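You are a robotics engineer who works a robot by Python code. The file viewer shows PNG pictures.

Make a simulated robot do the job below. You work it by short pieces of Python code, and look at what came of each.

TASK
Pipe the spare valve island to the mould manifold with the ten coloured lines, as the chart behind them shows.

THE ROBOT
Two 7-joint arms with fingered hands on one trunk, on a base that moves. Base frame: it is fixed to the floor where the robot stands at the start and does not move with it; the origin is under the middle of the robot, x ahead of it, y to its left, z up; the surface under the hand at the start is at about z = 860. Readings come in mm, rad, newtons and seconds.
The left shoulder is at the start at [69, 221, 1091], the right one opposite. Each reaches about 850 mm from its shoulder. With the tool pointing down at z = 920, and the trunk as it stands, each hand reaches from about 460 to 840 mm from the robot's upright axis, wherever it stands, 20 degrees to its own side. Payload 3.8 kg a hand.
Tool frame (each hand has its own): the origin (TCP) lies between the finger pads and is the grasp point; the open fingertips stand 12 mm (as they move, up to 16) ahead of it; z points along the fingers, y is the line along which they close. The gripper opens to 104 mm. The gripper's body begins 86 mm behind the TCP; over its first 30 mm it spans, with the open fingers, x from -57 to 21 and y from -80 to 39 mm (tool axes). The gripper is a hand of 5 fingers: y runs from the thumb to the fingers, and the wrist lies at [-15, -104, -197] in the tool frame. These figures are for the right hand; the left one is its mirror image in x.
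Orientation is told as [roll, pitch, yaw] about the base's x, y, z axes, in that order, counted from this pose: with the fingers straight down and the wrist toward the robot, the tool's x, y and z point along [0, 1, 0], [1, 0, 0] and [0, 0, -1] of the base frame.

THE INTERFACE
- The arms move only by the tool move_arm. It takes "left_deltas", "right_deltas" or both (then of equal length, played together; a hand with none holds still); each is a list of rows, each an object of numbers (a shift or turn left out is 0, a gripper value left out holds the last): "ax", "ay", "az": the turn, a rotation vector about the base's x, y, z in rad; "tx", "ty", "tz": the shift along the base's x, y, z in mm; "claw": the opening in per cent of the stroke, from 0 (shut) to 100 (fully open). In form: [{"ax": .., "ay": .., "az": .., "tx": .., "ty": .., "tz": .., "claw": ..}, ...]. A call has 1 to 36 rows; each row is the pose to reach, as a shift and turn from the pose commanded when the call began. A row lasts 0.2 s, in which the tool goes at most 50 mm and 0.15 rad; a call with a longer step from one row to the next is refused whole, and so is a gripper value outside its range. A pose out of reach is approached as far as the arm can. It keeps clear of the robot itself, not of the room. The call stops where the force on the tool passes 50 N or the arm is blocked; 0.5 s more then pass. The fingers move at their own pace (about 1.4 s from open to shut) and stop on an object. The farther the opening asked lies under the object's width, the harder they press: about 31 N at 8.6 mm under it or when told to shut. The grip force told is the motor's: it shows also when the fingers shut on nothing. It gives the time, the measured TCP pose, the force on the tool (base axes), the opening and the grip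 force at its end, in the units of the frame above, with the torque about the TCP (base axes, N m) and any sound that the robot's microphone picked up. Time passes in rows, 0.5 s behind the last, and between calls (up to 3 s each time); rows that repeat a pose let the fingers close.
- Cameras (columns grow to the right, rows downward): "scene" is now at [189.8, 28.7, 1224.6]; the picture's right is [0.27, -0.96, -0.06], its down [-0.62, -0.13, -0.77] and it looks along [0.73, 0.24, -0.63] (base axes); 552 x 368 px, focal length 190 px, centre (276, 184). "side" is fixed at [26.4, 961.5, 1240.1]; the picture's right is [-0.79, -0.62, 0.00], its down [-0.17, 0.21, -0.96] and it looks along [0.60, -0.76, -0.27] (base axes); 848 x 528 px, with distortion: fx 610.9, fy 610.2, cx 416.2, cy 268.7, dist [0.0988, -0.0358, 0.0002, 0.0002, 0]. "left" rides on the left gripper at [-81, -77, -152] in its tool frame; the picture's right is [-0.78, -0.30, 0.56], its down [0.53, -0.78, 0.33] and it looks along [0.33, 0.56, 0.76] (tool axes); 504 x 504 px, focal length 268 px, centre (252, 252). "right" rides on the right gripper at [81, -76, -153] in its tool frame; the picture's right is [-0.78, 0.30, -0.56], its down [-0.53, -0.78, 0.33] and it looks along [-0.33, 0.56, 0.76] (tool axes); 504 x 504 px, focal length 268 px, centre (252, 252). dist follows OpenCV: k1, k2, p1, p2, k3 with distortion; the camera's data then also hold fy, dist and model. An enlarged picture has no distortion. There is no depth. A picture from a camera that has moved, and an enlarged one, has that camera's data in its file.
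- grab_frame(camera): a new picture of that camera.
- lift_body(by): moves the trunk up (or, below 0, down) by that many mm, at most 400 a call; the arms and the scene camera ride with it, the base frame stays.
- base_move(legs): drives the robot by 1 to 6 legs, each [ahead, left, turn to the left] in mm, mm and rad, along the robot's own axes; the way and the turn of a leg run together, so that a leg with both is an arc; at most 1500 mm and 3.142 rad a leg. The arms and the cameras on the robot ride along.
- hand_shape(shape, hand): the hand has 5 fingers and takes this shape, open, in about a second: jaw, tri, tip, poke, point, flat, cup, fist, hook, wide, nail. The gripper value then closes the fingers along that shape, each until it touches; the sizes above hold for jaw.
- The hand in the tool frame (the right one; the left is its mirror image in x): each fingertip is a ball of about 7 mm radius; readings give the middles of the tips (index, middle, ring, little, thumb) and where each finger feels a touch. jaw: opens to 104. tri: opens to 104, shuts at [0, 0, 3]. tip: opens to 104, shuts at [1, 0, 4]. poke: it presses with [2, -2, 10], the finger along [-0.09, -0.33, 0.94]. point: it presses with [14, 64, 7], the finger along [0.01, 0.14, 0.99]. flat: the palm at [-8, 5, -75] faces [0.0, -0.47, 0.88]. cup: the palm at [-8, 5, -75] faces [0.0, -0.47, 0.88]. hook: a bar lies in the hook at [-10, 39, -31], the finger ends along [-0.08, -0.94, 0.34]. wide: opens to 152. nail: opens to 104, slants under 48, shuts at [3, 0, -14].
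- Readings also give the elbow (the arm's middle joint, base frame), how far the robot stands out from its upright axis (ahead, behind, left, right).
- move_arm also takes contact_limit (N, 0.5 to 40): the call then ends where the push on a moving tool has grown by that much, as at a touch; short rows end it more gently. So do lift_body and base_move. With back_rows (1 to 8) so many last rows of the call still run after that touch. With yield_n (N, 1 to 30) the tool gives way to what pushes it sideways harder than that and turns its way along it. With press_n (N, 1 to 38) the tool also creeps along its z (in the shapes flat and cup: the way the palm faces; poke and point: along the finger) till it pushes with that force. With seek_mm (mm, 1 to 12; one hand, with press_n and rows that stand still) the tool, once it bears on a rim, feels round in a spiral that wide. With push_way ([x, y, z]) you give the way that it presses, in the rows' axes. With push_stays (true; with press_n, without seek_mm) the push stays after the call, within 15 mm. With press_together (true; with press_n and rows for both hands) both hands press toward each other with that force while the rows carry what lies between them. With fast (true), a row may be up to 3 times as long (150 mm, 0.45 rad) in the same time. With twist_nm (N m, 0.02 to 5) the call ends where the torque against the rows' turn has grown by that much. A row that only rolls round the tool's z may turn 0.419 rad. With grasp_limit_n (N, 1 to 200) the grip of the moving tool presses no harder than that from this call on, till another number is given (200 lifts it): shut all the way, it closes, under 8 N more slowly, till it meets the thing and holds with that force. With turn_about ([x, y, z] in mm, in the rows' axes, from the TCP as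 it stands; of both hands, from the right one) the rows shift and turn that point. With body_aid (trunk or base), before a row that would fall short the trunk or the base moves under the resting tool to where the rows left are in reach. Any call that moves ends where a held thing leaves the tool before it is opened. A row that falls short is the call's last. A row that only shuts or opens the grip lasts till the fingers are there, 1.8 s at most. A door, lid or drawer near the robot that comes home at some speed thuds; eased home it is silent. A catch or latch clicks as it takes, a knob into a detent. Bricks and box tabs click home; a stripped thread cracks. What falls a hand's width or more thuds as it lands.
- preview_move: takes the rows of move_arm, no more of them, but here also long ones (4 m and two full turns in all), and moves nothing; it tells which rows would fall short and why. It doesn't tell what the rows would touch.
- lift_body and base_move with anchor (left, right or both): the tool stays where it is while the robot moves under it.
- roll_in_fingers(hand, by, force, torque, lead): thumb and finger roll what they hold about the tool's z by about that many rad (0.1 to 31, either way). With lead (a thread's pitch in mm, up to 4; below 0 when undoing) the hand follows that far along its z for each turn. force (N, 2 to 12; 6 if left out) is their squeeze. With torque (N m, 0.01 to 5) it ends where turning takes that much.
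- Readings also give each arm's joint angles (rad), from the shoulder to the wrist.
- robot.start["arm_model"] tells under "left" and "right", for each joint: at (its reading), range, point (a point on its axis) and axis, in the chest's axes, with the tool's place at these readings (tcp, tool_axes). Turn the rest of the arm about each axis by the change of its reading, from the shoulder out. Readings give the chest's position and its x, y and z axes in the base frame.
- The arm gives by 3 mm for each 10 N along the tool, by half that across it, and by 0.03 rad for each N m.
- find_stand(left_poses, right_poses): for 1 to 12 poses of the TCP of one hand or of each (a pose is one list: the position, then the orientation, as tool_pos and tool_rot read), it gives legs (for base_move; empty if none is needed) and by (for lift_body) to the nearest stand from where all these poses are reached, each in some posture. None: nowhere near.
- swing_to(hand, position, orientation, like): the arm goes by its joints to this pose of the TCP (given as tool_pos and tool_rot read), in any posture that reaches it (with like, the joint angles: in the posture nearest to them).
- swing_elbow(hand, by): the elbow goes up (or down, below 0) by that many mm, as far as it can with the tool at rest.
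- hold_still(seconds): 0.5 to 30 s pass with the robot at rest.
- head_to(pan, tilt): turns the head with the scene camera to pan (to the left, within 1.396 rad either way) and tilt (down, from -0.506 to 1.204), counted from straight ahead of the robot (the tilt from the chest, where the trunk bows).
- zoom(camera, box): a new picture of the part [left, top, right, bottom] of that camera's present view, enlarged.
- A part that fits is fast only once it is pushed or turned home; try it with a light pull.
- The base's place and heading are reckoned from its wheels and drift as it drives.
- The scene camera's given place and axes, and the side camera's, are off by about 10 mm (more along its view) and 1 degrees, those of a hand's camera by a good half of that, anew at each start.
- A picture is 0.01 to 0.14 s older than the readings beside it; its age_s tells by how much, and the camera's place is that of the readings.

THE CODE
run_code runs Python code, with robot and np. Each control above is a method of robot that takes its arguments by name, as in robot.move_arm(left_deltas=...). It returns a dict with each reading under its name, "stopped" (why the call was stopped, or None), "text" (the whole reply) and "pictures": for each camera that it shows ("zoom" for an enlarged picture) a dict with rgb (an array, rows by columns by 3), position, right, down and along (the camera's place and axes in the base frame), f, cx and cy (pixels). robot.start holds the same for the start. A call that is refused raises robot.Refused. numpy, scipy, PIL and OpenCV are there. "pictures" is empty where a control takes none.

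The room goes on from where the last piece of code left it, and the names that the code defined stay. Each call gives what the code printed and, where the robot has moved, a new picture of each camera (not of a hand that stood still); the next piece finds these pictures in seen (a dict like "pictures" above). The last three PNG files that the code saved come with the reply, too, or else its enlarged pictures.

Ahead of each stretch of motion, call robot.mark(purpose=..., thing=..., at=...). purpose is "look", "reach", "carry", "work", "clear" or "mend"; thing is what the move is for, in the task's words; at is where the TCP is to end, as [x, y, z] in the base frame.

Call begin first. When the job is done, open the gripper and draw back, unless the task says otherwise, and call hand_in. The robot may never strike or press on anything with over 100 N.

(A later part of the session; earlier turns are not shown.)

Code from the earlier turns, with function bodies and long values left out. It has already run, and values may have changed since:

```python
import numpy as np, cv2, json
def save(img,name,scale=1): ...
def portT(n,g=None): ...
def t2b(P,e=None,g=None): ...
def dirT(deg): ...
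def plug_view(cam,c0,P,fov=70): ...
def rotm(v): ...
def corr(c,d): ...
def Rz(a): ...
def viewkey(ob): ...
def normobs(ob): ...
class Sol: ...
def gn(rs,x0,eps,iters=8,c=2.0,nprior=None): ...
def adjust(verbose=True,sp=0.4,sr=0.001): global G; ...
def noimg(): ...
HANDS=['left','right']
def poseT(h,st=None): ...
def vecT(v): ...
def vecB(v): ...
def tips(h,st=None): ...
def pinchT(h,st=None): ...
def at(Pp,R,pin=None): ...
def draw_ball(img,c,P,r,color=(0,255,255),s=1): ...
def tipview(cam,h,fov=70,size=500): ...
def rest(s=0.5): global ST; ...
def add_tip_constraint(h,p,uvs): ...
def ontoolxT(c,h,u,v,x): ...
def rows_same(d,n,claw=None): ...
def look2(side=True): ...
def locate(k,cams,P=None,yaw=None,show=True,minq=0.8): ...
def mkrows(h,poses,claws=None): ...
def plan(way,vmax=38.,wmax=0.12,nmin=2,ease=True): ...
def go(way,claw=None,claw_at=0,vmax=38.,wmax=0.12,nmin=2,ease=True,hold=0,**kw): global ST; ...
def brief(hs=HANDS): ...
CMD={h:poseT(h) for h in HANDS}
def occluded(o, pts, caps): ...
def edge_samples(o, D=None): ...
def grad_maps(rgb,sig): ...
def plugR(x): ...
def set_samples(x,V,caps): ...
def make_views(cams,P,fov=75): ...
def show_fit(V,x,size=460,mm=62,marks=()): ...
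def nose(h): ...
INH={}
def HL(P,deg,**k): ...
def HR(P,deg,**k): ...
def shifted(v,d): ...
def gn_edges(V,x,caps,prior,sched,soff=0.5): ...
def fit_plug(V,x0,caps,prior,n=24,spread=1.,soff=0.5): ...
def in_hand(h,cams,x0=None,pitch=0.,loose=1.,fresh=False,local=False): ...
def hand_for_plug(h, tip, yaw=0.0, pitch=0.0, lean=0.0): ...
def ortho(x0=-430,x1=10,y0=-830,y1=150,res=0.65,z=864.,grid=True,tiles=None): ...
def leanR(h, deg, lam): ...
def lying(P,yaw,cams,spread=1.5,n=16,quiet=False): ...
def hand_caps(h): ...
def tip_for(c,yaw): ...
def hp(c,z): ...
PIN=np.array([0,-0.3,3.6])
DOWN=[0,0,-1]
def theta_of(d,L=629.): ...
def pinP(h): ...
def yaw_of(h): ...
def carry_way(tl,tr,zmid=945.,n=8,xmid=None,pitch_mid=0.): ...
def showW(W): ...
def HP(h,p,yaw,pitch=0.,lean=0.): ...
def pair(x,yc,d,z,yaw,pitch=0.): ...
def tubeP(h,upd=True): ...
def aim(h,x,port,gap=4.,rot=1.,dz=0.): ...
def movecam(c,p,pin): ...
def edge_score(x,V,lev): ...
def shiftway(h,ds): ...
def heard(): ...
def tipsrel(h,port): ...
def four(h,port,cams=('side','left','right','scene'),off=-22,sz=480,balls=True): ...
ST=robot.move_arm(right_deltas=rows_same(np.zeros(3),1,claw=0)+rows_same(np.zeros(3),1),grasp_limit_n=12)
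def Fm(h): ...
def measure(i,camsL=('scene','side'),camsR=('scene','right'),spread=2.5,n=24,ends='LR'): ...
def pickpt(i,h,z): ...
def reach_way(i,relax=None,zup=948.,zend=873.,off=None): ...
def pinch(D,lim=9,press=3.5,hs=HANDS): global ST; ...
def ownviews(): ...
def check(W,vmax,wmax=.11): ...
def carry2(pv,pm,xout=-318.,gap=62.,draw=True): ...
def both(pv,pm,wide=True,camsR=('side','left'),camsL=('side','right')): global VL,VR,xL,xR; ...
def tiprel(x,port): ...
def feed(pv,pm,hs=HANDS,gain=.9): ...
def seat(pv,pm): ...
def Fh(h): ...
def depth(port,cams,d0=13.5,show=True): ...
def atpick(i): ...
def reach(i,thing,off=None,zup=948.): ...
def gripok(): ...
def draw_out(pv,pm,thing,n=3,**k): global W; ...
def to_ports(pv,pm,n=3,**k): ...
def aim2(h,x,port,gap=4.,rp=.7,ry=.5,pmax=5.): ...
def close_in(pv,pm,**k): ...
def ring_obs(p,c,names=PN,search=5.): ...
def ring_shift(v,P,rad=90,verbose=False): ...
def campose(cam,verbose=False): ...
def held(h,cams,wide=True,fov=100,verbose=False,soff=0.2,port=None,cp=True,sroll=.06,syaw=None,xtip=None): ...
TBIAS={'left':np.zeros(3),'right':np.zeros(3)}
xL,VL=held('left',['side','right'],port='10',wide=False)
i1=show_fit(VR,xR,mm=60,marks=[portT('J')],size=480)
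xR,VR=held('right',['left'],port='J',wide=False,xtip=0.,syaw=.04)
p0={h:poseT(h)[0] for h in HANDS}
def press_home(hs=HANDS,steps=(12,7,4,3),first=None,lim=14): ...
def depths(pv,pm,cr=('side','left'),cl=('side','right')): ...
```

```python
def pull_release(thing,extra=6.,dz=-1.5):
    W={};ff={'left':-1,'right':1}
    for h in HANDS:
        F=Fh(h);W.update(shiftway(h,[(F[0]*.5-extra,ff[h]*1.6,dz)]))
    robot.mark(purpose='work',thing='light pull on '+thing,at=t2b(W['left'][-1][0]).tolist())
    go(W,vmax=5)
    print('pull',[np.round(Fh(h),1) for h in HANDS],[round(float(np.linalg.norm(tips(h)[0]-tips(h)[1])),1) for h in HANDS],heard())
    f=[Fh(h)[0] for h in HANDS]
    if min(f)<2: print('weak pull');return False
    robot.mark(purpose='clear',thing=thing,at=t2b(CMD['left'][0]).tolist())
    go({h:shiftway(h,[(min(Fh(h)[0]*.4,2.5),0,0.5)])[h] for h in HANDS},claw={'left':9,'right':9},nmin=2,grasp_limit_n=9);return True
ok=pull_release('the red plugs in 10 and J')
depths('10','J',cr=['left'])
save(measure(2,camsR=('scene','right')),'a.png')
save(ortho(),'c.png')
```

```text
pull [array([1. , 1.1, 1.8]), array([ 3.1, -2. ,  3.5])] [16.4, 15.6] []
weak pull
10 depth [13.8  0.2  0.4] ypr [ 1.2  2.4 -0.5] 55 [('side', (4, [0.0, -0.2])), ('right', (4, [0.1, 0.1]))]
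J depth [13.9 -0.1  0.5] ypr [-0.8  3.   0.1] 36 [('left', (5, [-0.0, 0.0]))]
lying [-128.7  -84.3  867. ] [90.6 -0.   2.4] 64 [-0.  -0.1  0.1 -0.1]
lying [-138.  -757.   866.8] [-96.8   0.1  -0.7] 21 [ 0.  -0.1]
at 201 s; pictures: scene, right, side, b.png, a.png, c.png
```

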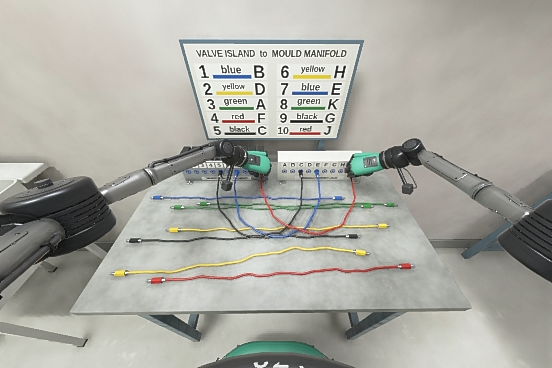

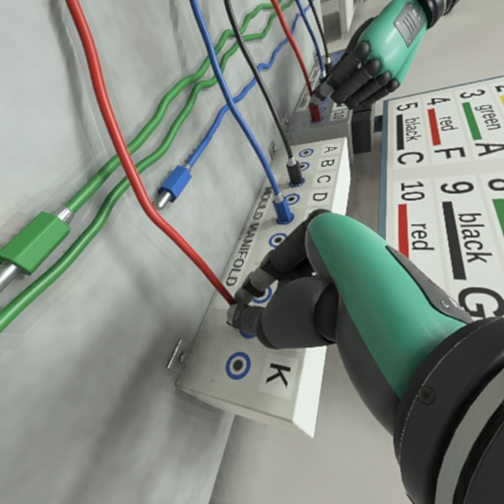

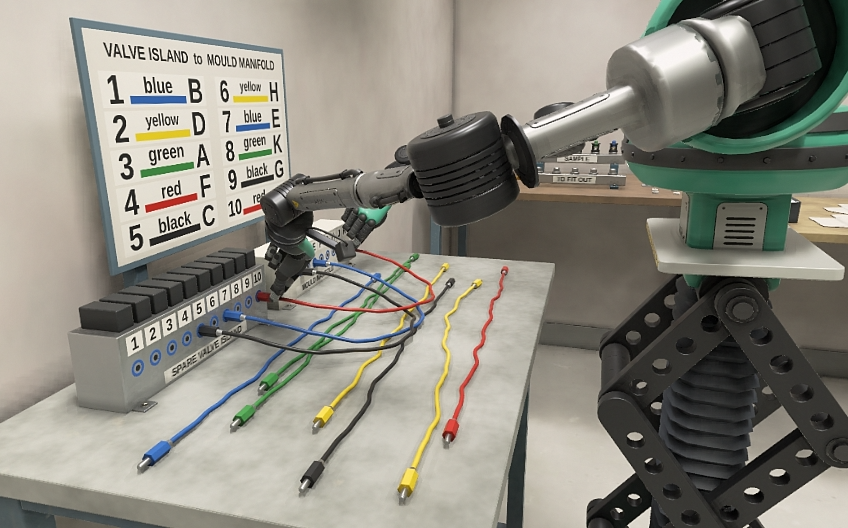

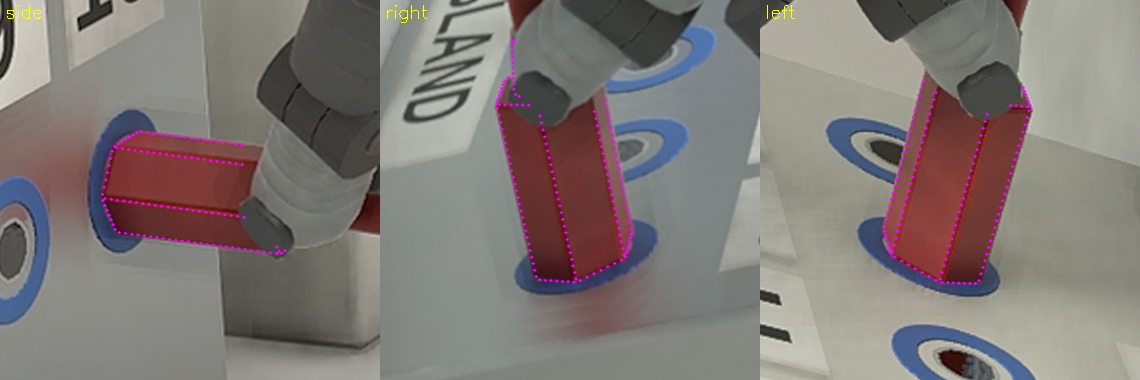

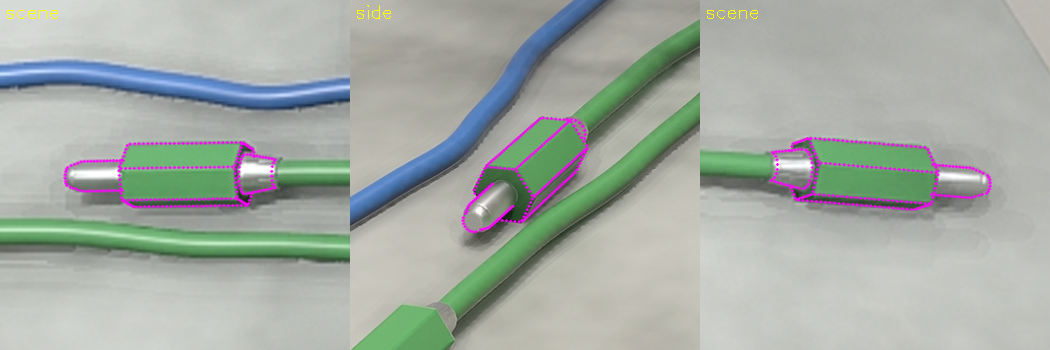

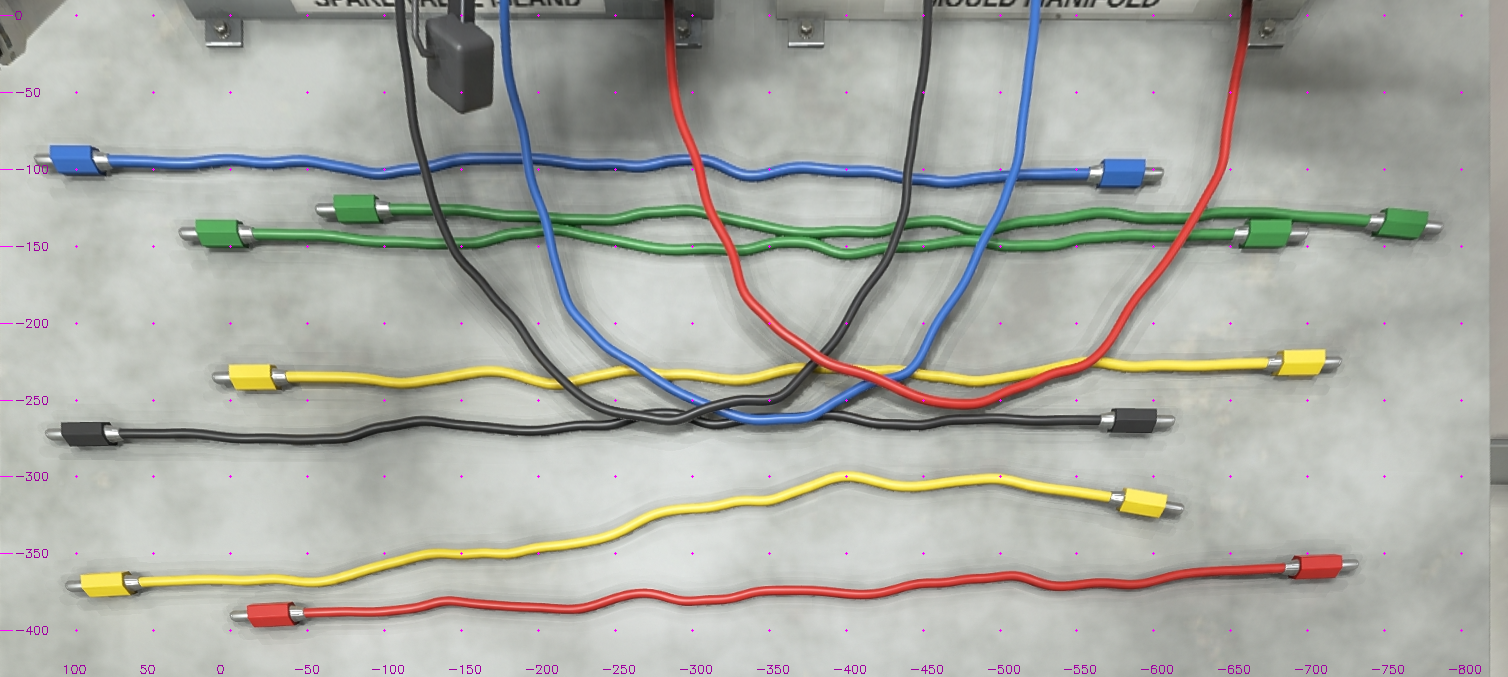

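```python
go({**shiftway('left',[(-5,0,.5)]),**shiftway('right',[(-2.5,-.5,1)])},vmax=3)
print('pull',[np.round(Fh(h),1) for h in HANDS],[round(float(np.linalg.norm(tips(h)[0]-tips(h)[1])),1) for h in HANDS],heard())
robot.mark(purpose='clear',thing='red line at 10 and J',at=t2b(CMD['left'][0]).tolist())
go({h:shiftway(h,[(2,0,0.5)])[h] for h in HANDS},claw={'left':7,'right':9},nmin=2,grasp_limit_n=9)
brief()
depths('10','J',cr=['left'])
```

```text
pull [array([1.7, 1. , 2.7]), array([1.5, 0.3, 3.1])] [7.3, 8.1] []
t 202.8 stopped None []
  left pinch [ -34.6 -288.9  914. ] err [-0.7 -1.2  0.7] F [ 0.2 -0.1  0.3] w 10.7 gf 0.1 tips [-1.1 12.2  3.5] [ -0.2 -12.1   2.7] q [ 1.18  0.45 -1.39  1.06  1.66 -0.65 -1.37]
  right pinch [ -35.1 -635.9  912.9] err [-0.2 -0.1 -0.7] F [ 0.2  0.4 -0.6] w 11.4 gf 0.1 tips [ 1.3 13.2  4.2] [  0.  -13.2   3.1] q [ 1.07  0.71 -1.11  0.86  2.   -0.92 -2.05]
10 depth [13.7 -0.   0.4] ypr [ 0.   2.5 -0.6] 60 [('side', (4, [0.0, -0.2])), ('right', (4, [0.1, 0.1]))]
J depth [13.6  0.   0.3] ypr [-0.   2.2  0.7] 40 [('left', (5, [-0.0, 0.0]))]
at 203 s; pictures: scene, right, left, side, b.png
```

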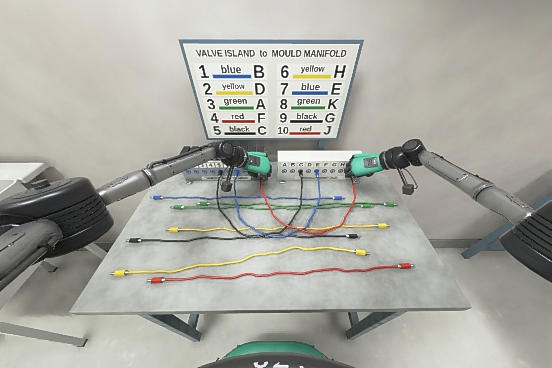

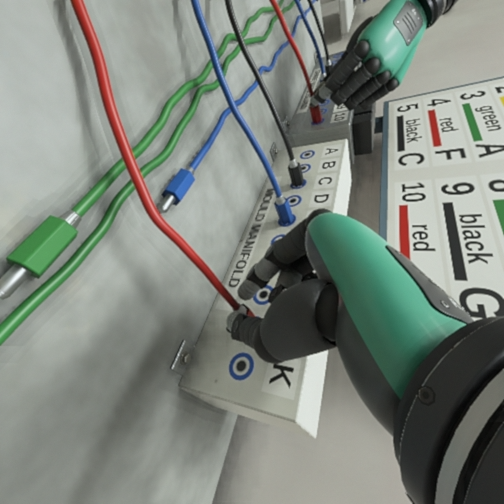

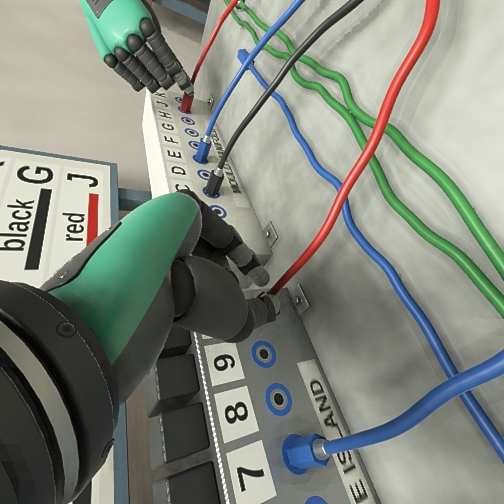

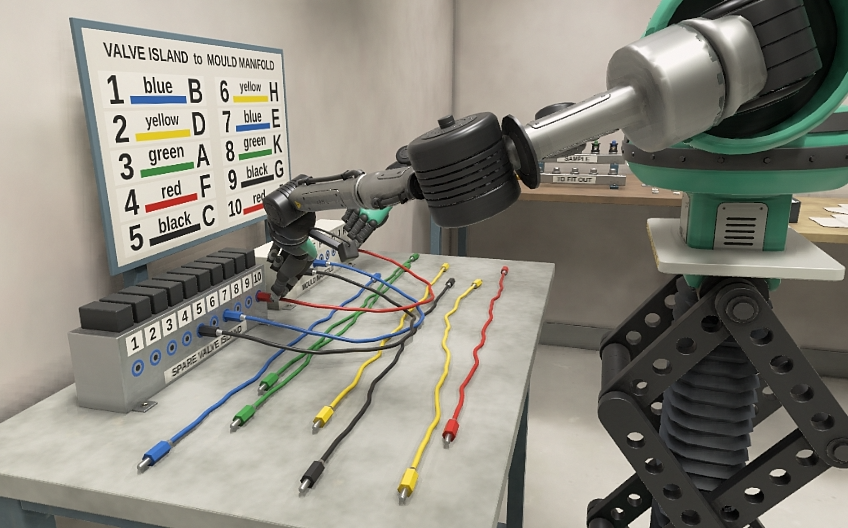

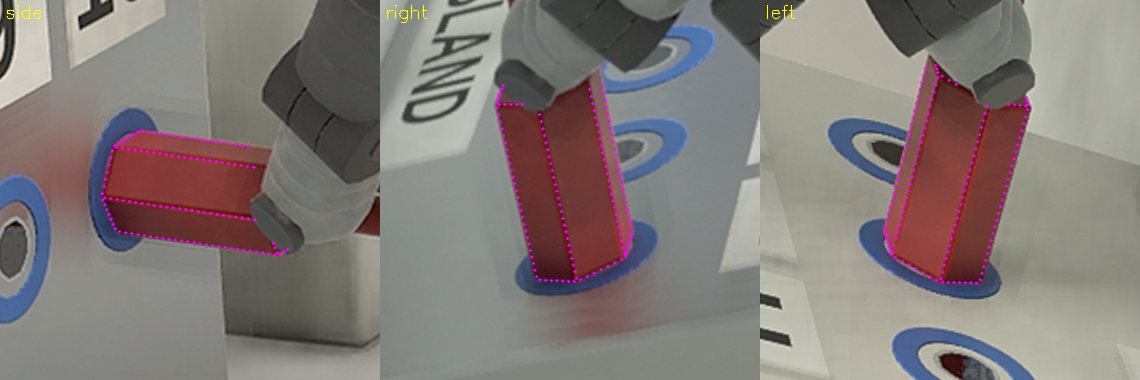

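```python
def level_pinch(pv,pm,zt=-.6,hs=HANDS,opened=False,lim=15,dx=0.):
    W={}
    for h,p in(('left',pv),('right',pm)):
        if h not in hs: continue
        m=tipsrel(h,p).mean(0);d=np.array([dx,-np.clip(m[1],-2,2),zt-m[2]+(.7 if opened else 0)]);print(h,'pads mid',np.round(m,1),'shift',np.round(d,1))
        W.update(shiftway(h,[d*[1,.5,.05],d]))
    if opened: go(W,vmax=3,nmin=2,grasp_limit_n=lim)
    else: go(W,claw={h:7 for h in hs},vmax=2.5,nmin=3,grasp_limit_n=lim)
    go({h:[CMD[h]] for h in hs},claw={h:0 for h in hs},nmin=2,grasp_limit_n=lim)
    for h,p in(('left',pv),('right',pm)):
        if h in hs: print(h,'F',np.round(Fh(h),1),'gf',ST[h+'_gripper_force'],'pads',np.round(tipsrel(h,p),1).tolist(),ST.get(h+'_touch'))
robot.mark(purpose='work',thing='light pull on the red plugs in 10 and J',at=t2b(CMD['left'][0]+[-5,0,-3]).tolist())
level_pinch('10','J',zt=-1.,opened=True)
seat('10','J')
```

```text
left pads mid [-35.3  -0.5   3.9] shift [ 0.   0.5 -4.2]
right pads mid [-37.3  -1.9   2.5] shift [ 0.   1.9 -2.8]
left F [0.1 1.2 0.7] gf 6.9 pads [[-38.5, -8.4, -1.2], [-37.5, 9.4, 2.1]] [[-0.4, 4.5, 5.3], None, None, None, [1.1, -3.4, 4.4]]
right F [0.5 0.4 1.3] gf 13.9 pads [[-37.3, 7.7, 0.5], [-35.9, -9.6, 2.1]] [[1.2, 0.0, 6.2], None, None, None, [-0.5, -6.5, 6.2]]
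left pads [[-38.5, -8.4, -1.2], [-37.5, 9.4, 2.1]]
right pads [[-37.3, 7.7, 0.5], [-35.9, -9.6, 2.1]]
at 206 s; pictures: scene, right, left, side, a.png
```

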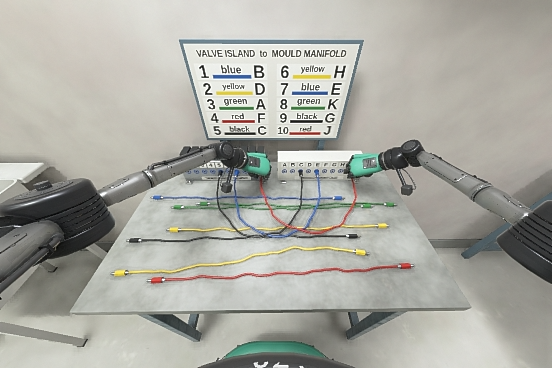

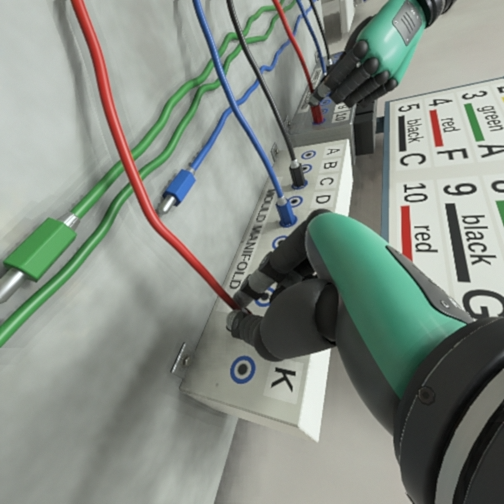

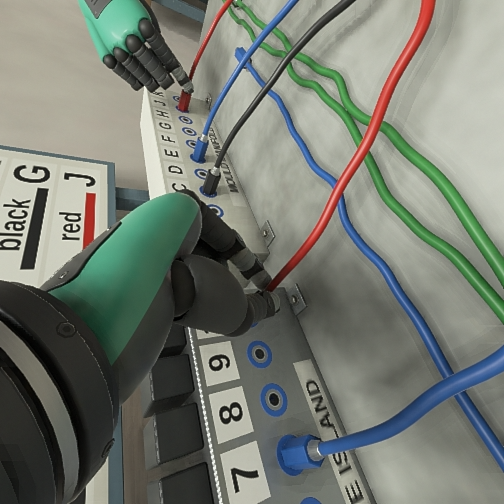

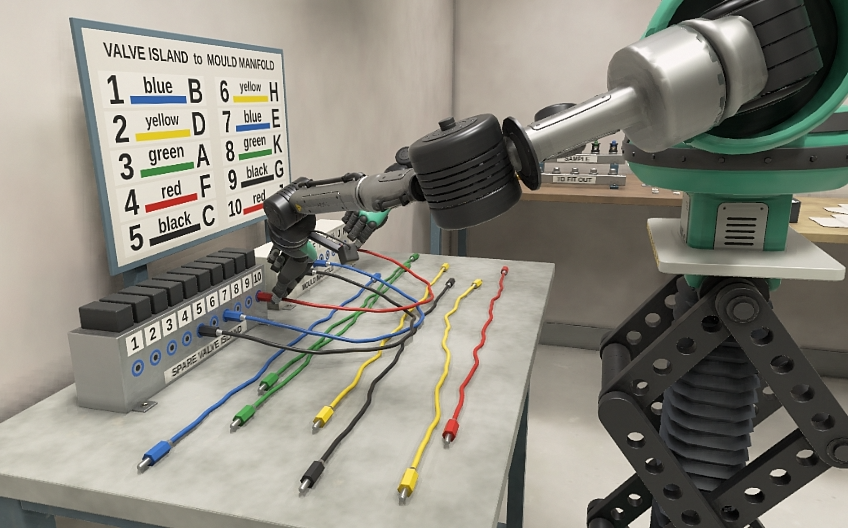

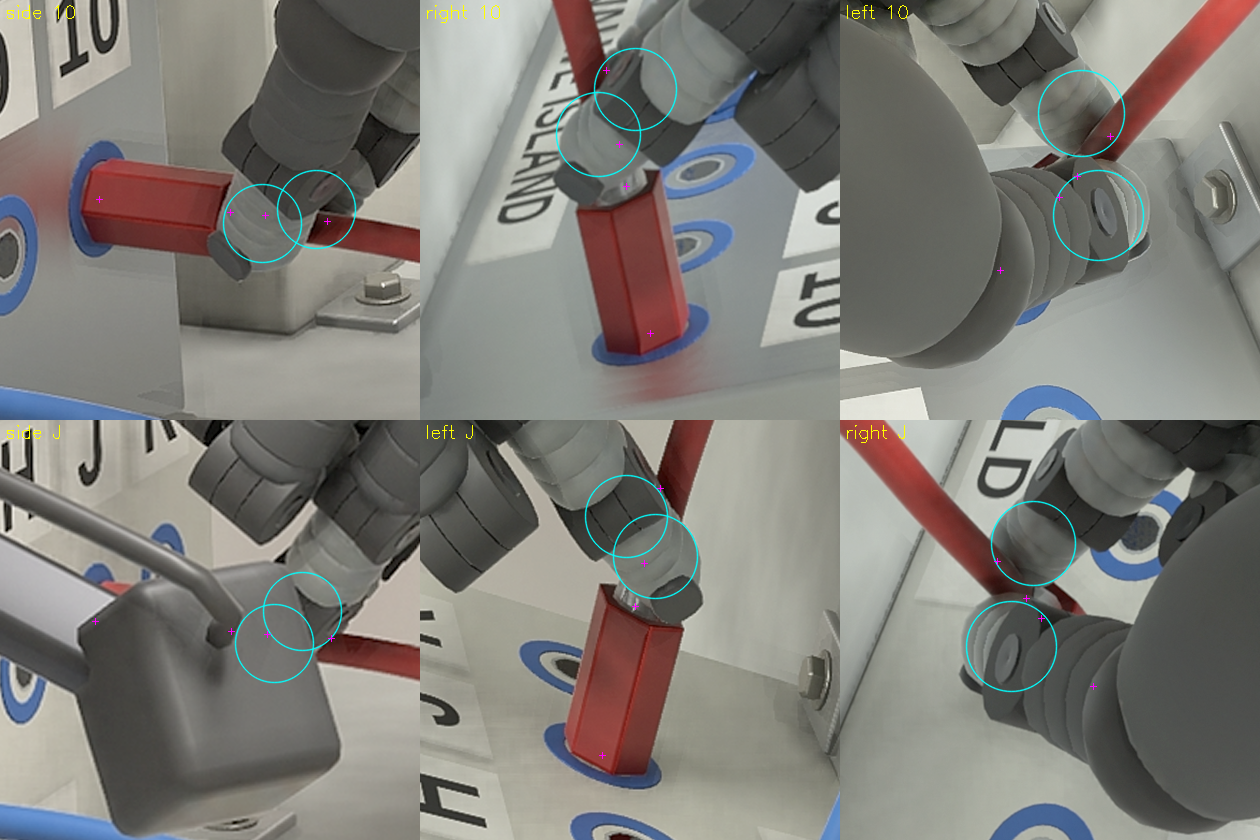

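```python
go({**shiftway('left',[(6,1,.5)]),**shiftway('right',[(6,-1,.3)])},vmax=3,nmin=2)
print('push',[np.round(Fh(h),1) for h in HANDS],heard())
go({**shiftway('left',[(-12,-2,0)]),**shiftway('right',[(-12,2,0)])},vmax=5)
print('pull',[np.round(Fh(h),1) for h in HANDS],[round(float(np.linalg.norm(tips(h)[0]-tips(h)[1])),1) for h in HANDS],heard())
depths('10','J',cr=['left'])
```

```text
push [array([-7.2, -0.1,  0.1]), array([-8.6,  0.7,  0. ])] []
pull [array([5.2, 1.8, 1.4]), array([5.7, 0.5, 1.9])] [17.4, 16.6] []
10 depth [13.9  0.2  0.3] ypr [1.8 1.9 1.5] 82 [('side', (4, [0.0, -0.2])), ('right', (4, [0.1, 0.1]))]
J depth [13.7 -0.2  0.3] ypr [-1.2  2.1  0.7] 57 [('left', (5, [-0.0, 0.0]))]
at 209 s; pictures: scene, side, b.png
```

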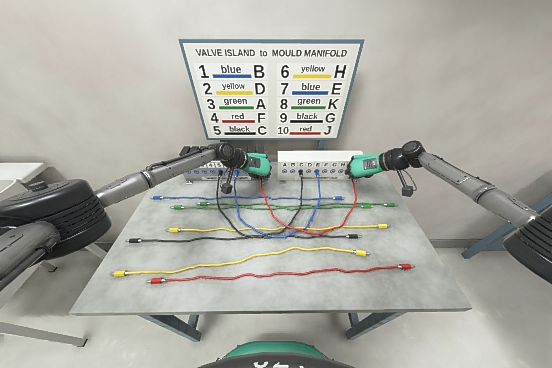

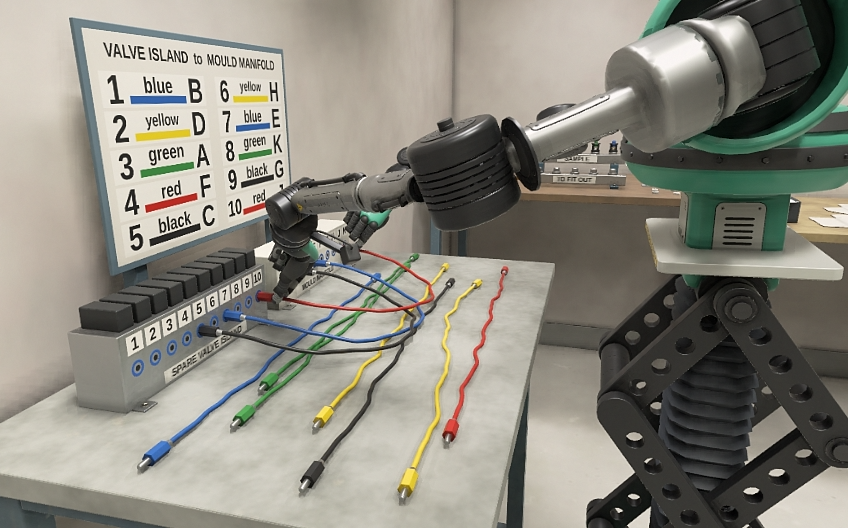

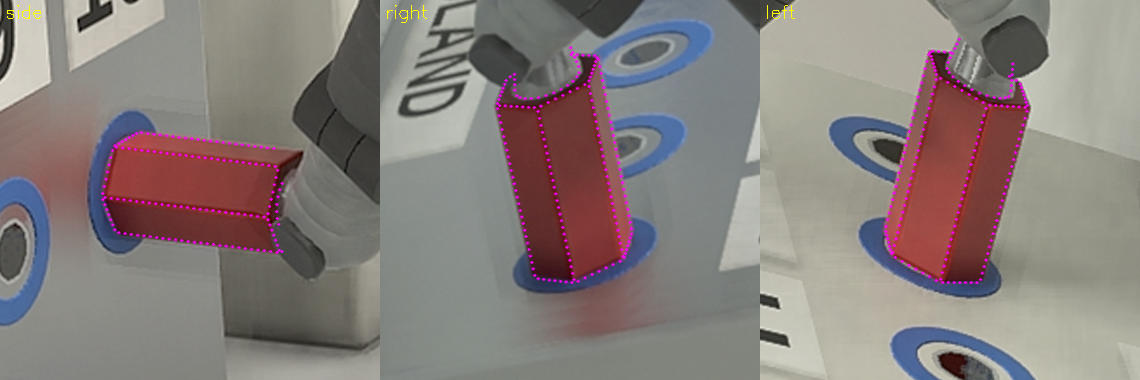

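```python
def release(thing,op=(9,9)):
    robot.mark(purpose='clear',thing=thing,at=t2b(CMD['left'][0]).tolist())
    go({h:shiftway(h,[(float(np.clip(Fh(h)[0]*.45,0,3)),0,0.5)])[h] for h in HANDS},claw={'left':op[0],'right':op[1]},nmin=2,grasp_limit_n=9)
release('red line at 10 and J',op=(7,9))
D=reach(2,'green line for 3 and A',off={'left':(3.0,0,1.5)})
```

```text
t 214.5 stopped None []
  left pinch [-129.  -107.2  875.9] err [-3.5 -2.4  1.5] F [ 0.  -0.2  1. ] w 8.8 gf 0.0 tips [-1.5 11.8  4.6] [  0.6 -11.1   2.9] q [ 0.95  0.62 -1.34  1.52  0.19 -1.44  0.85]
  right pinch [-136.2 -737.1  873.2] err [-0.7 -0.4  0.3] F [0.4 0.2 0. ] w 10.6 gf 0.0 tips [ 0.6 11.6  3.5] [  0.  -12.    2.5] q [ 0.9   0.88 -1.26  1.49  0.26 -1.23  0.78]
lying [-128.5  -84.6  867. ] [90.7 -0.5  1.4] 47 [-0.2 -0.   0.1 -0.1]
left to go [0.6 2.3] z 875.9 seen shift [ 0.2 -0.2]
lying [-138.8 -758.4  866.8] [-98.7   0.1  -0.1] 18 [0.1 0. ]
right to go [ 0.1 -0.3] z 873.2 seen shift [-0.8 -1.3]
at 214 s; pictures: scene, right, left, side, a.png
```

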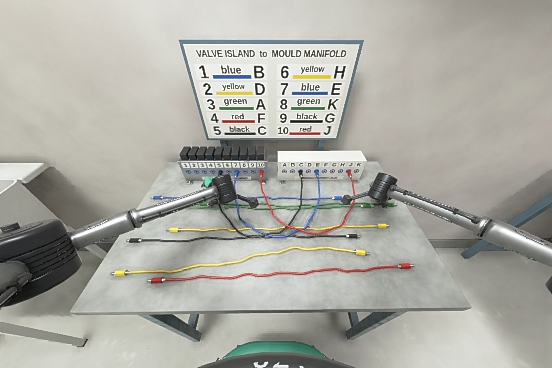

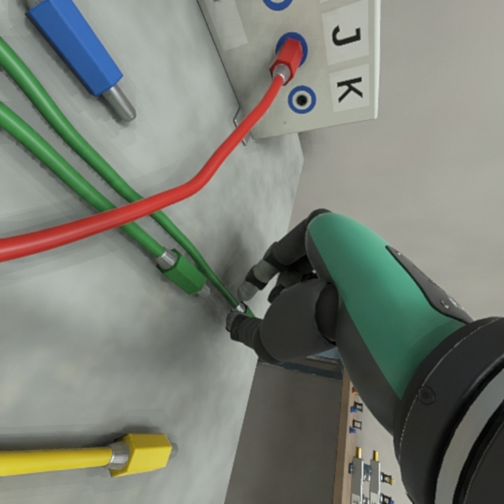

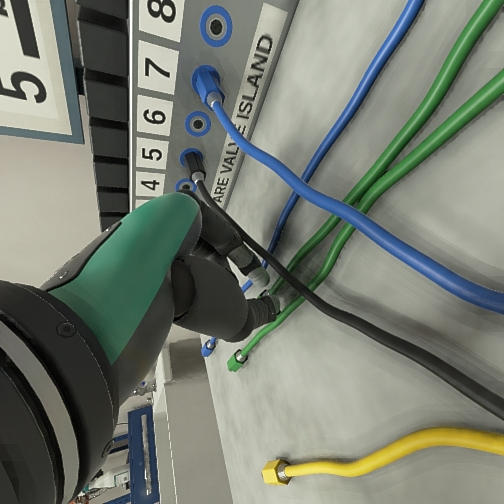

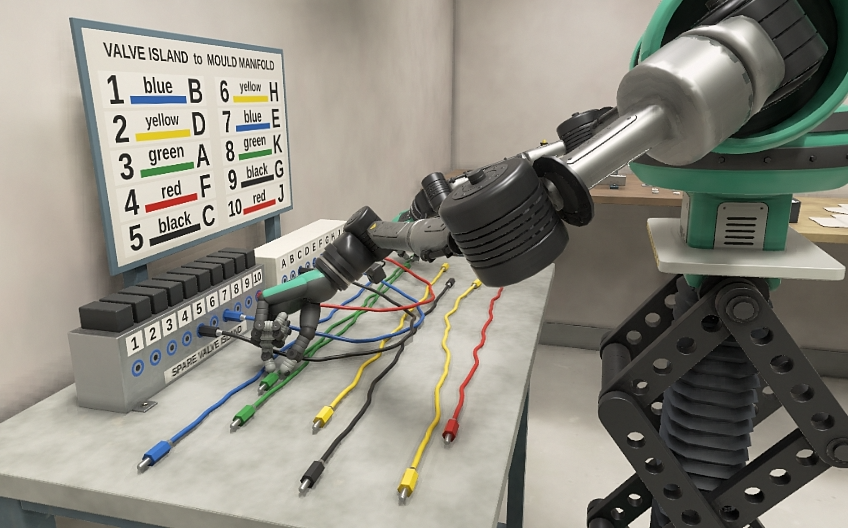

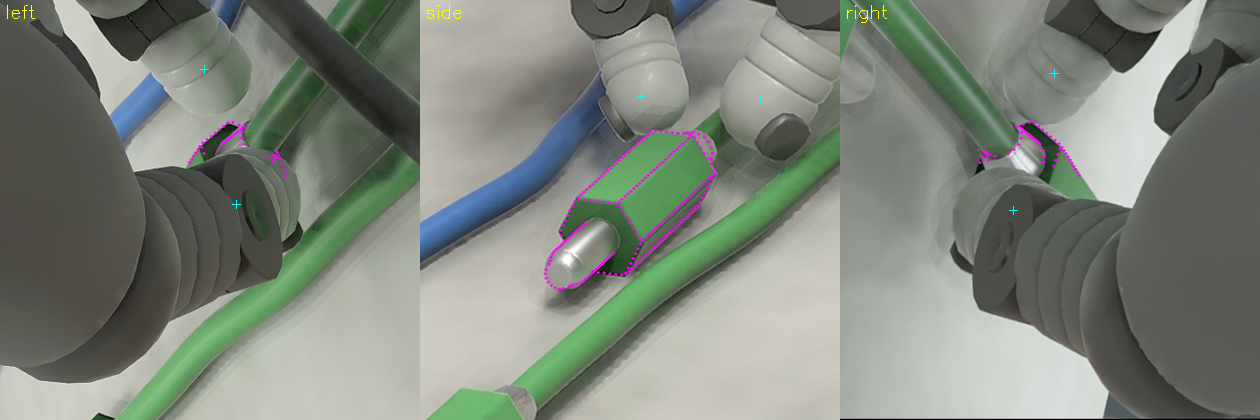

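```python
def pinch(D,lim=9,press=3.5,hs=HANDS,n=3):
    global ST
    a={}
    for h in hs:
        dz=min(871.-(poseT(h)[0]+poseT(h)[1]@PIN)[2],-1.)
        a[h+'_deltas']=rows_same(np.r_[D[h]*.9,dz*.4],1)+rows_same(np.r_[D[h],dz],n-1)+rows_same(np.r_[D[h],dz],2,claw=0)
    ST=robot.move_arm(**a,press_n=press,push_way=DOWN,grasp_limit_n=lim)
    for h in hs: CMD[h]=poseT(h)
    brief(hs)
D['left']=np.array([2.8,2.3])
pinch(D,n=4)
save(ownviews(),'b.png')
okg=gripok()
```

```text
t 216.2 stopped None ['left_mean force: [0.49, -0.58, 5.01]', 'left_touch: [[-1.1, 4.1, 7.8], -, -, -, [0.0, -5.0, 7.3]]', 'right_mean force: [0.91, 0.83, 4.34]', 'right_touch: [[1.9, 8.0, 9.4], -, -, -, [1.4, -2.9, 5.3]]']
  left pinch [-125.3 -106.5  869.1] err [0. 0. 0.] F [ 0.8 -1.   2.8] w 0.1 gf 4.8 tips [-2.4  6.9  5. ] [  0.3 -11.    3.6] q [ 0.94  0.61 -1.34  1.5   0.18 -1.42  0.85]
  right pinch [-135.5 -736.4  869.2] err [0. 0. 0.] F [ 2.1 -0.   4.8] w 2.5 gf 9.0 tips [0.5 9.4 5.2] [ 0.3 -9.   2.6] q [ 0.9   0.88 -1.26  1.48  0.24 -1.22  0.79]
at 216 s; pictures: scene, right, left, side, b.png
```

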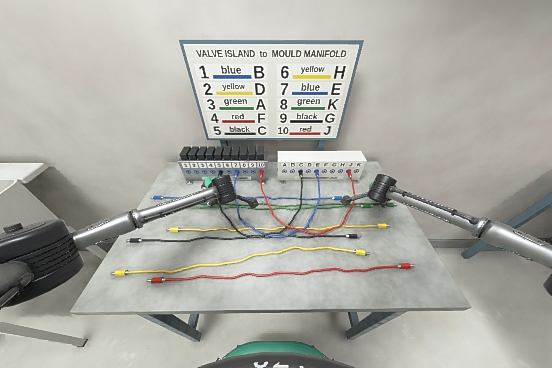

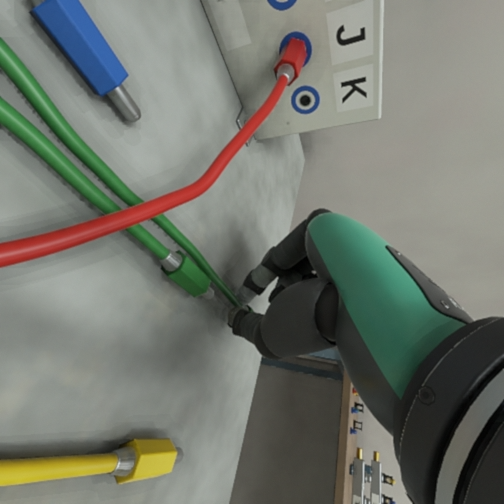

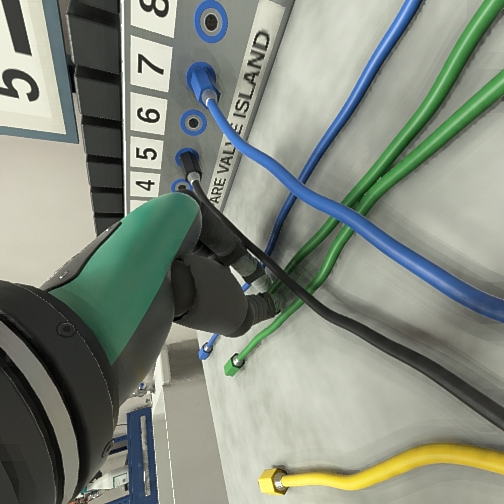

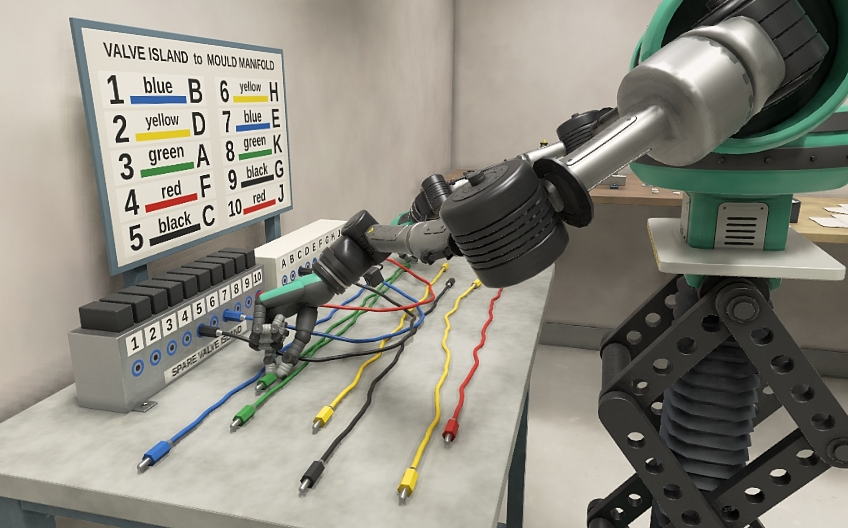

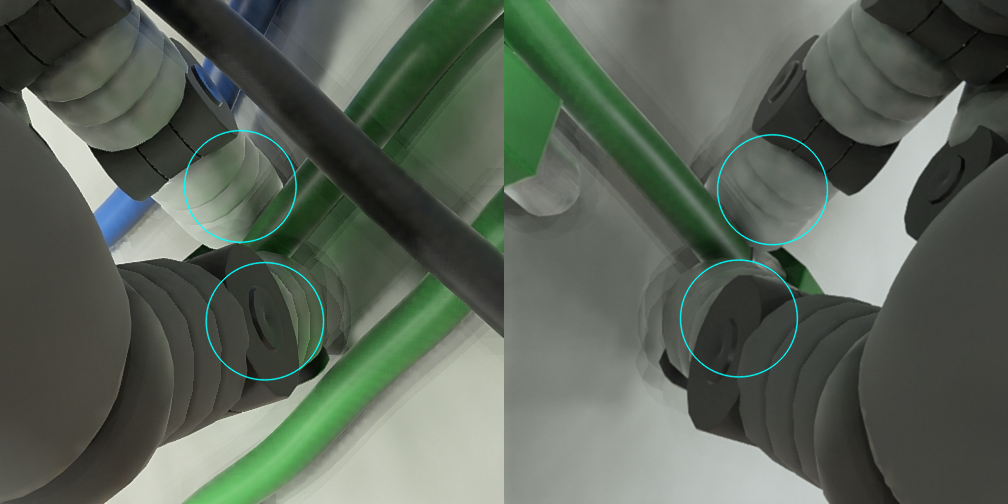

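```python
draw_out('3','A','green line to ports 3 and A')
```

```text
t 219.4 stopped None ['left_touch: [[0.1, 1.7, 7.9], -, -, -, [-0.1, -4.8, 8.1]]', 'right_touch: [[0.9, 3.1, 6.1], -, -, -, [1.5, -3.5, 5.9]]']
  left pinch [-318.9  -38.6  963.4] err [-0.9  1.9 -1.6] F [ 0.1 -0.8 -0.2] w 0.1 gf 3.3 tips [-1.5  6.   4.6] [  0.3 -11.    3.6] q [ 0.78  1.4  -1.33  2.5   0.16 -1.42  0.88]
  right pinch [-318.5 -634.3  962.7] err [-0.5  0.2 -2.3] F [-0.4  0.2 -1.1] w 0.4 gf 4.2 tips [1.3 7.7 4.8] [ 0.3 -9.   2.6] q [ 0.76  1.34 -1.29  2.47  0.16 -1.45  0.83]
at 219 s; pictures: scene, right, left, side, a.png
```

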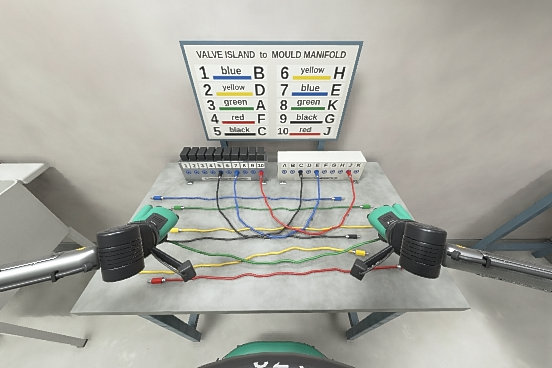

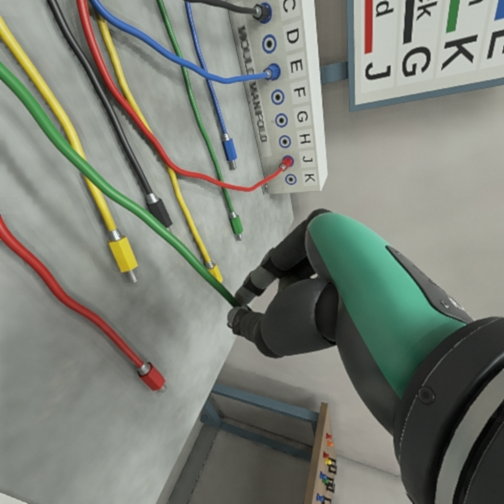

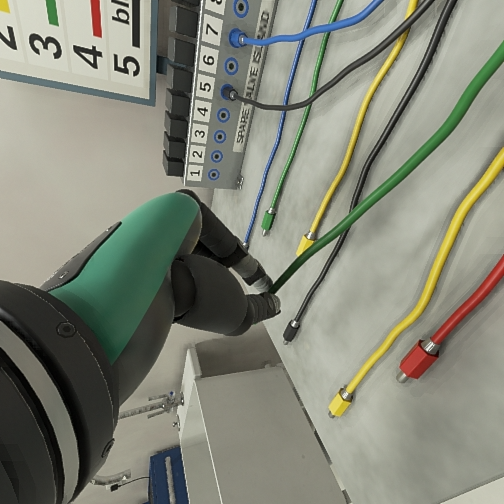

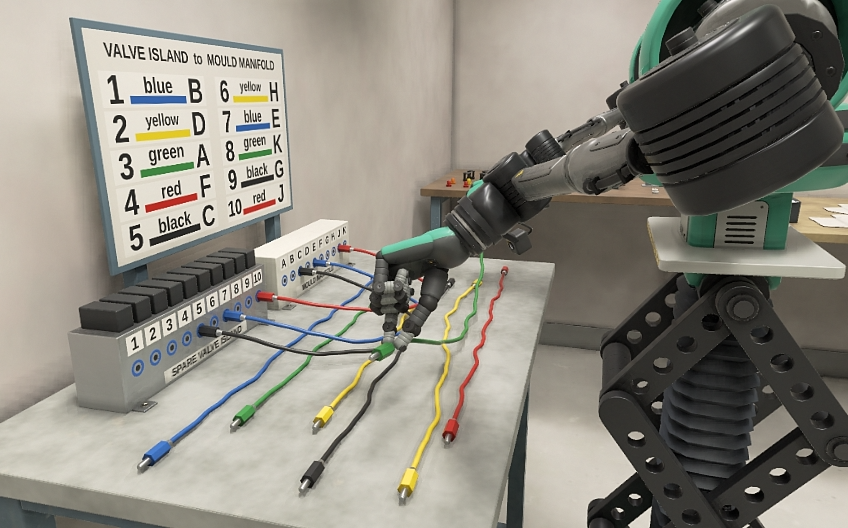

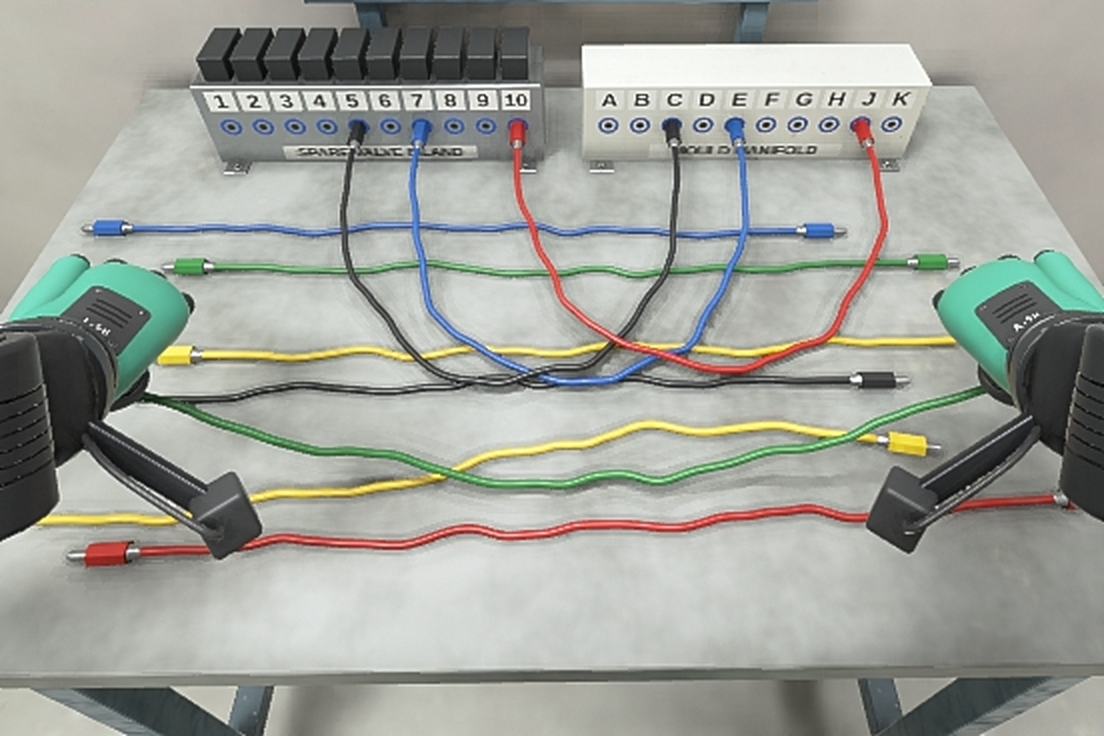

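```python
to_ports('3','A')
```

```text
t 223.4 stopped None ['left_touch: [[0.3, 2.5, 7.8], -, -, -, [0.3, -5.2, 8.0]]', 'right_touch: [[0.7, 2.8, 7.2], -, -, -, [0.3, -4.2, 5.7]]']
  left pinch [-62.4 -63.9 913.6] err [-0.4  0.  -0.2] F [ 0.2 -0.4  0.4] w 0.1 gf 4.4 tips [-1.5  6.   4.6] [  0.3 -11.    3.6] q [ 1.06  0.92 -1.28  1.18  2.1  -0.73 -1.96]
  right pinch [ -64.6 -379.9  912.9] err [-2.6 -0.3 -0.9] F [-0.1  0.3  0.6] w 0.1 gf 4.1 tips [1.3 7.7 4.8] [  0.7 -10.2   2.9] q [ 1.25  0.51 -1.58  1.27  1.55 -0.46 -1.16]
left tip [-11.4   3.8   1.4] ypr [ 1.6  3.9 -2. ] tube [-59.6   1.3   0.3] ->c [21.2  1.3 -2.1] hand y/p [0.  0.1] [65, 65, 65, 65, 62] off [-0.   0.1  0.  -0. ] [('side', (5, [0.1, -0.1])), ('right', (4, [0.0, 0.0]))]
right tip [-15.2  -2.9   2.3] ypr [-0.4  5.2  3.9] tube [-66.1  -2.8   0. ] ->c [23.9  0.1 -2.3] hand y/p [-0.4  0.4] [63, 63, 63, 61, 56] off [-0.   0.1 -0.1 -0. ] [('side', (3, [0.1, -0.0])), ('left', (5, [0.0, -0.0]))]
at 223 s; pictures: scene, right, left, side, a.png
```

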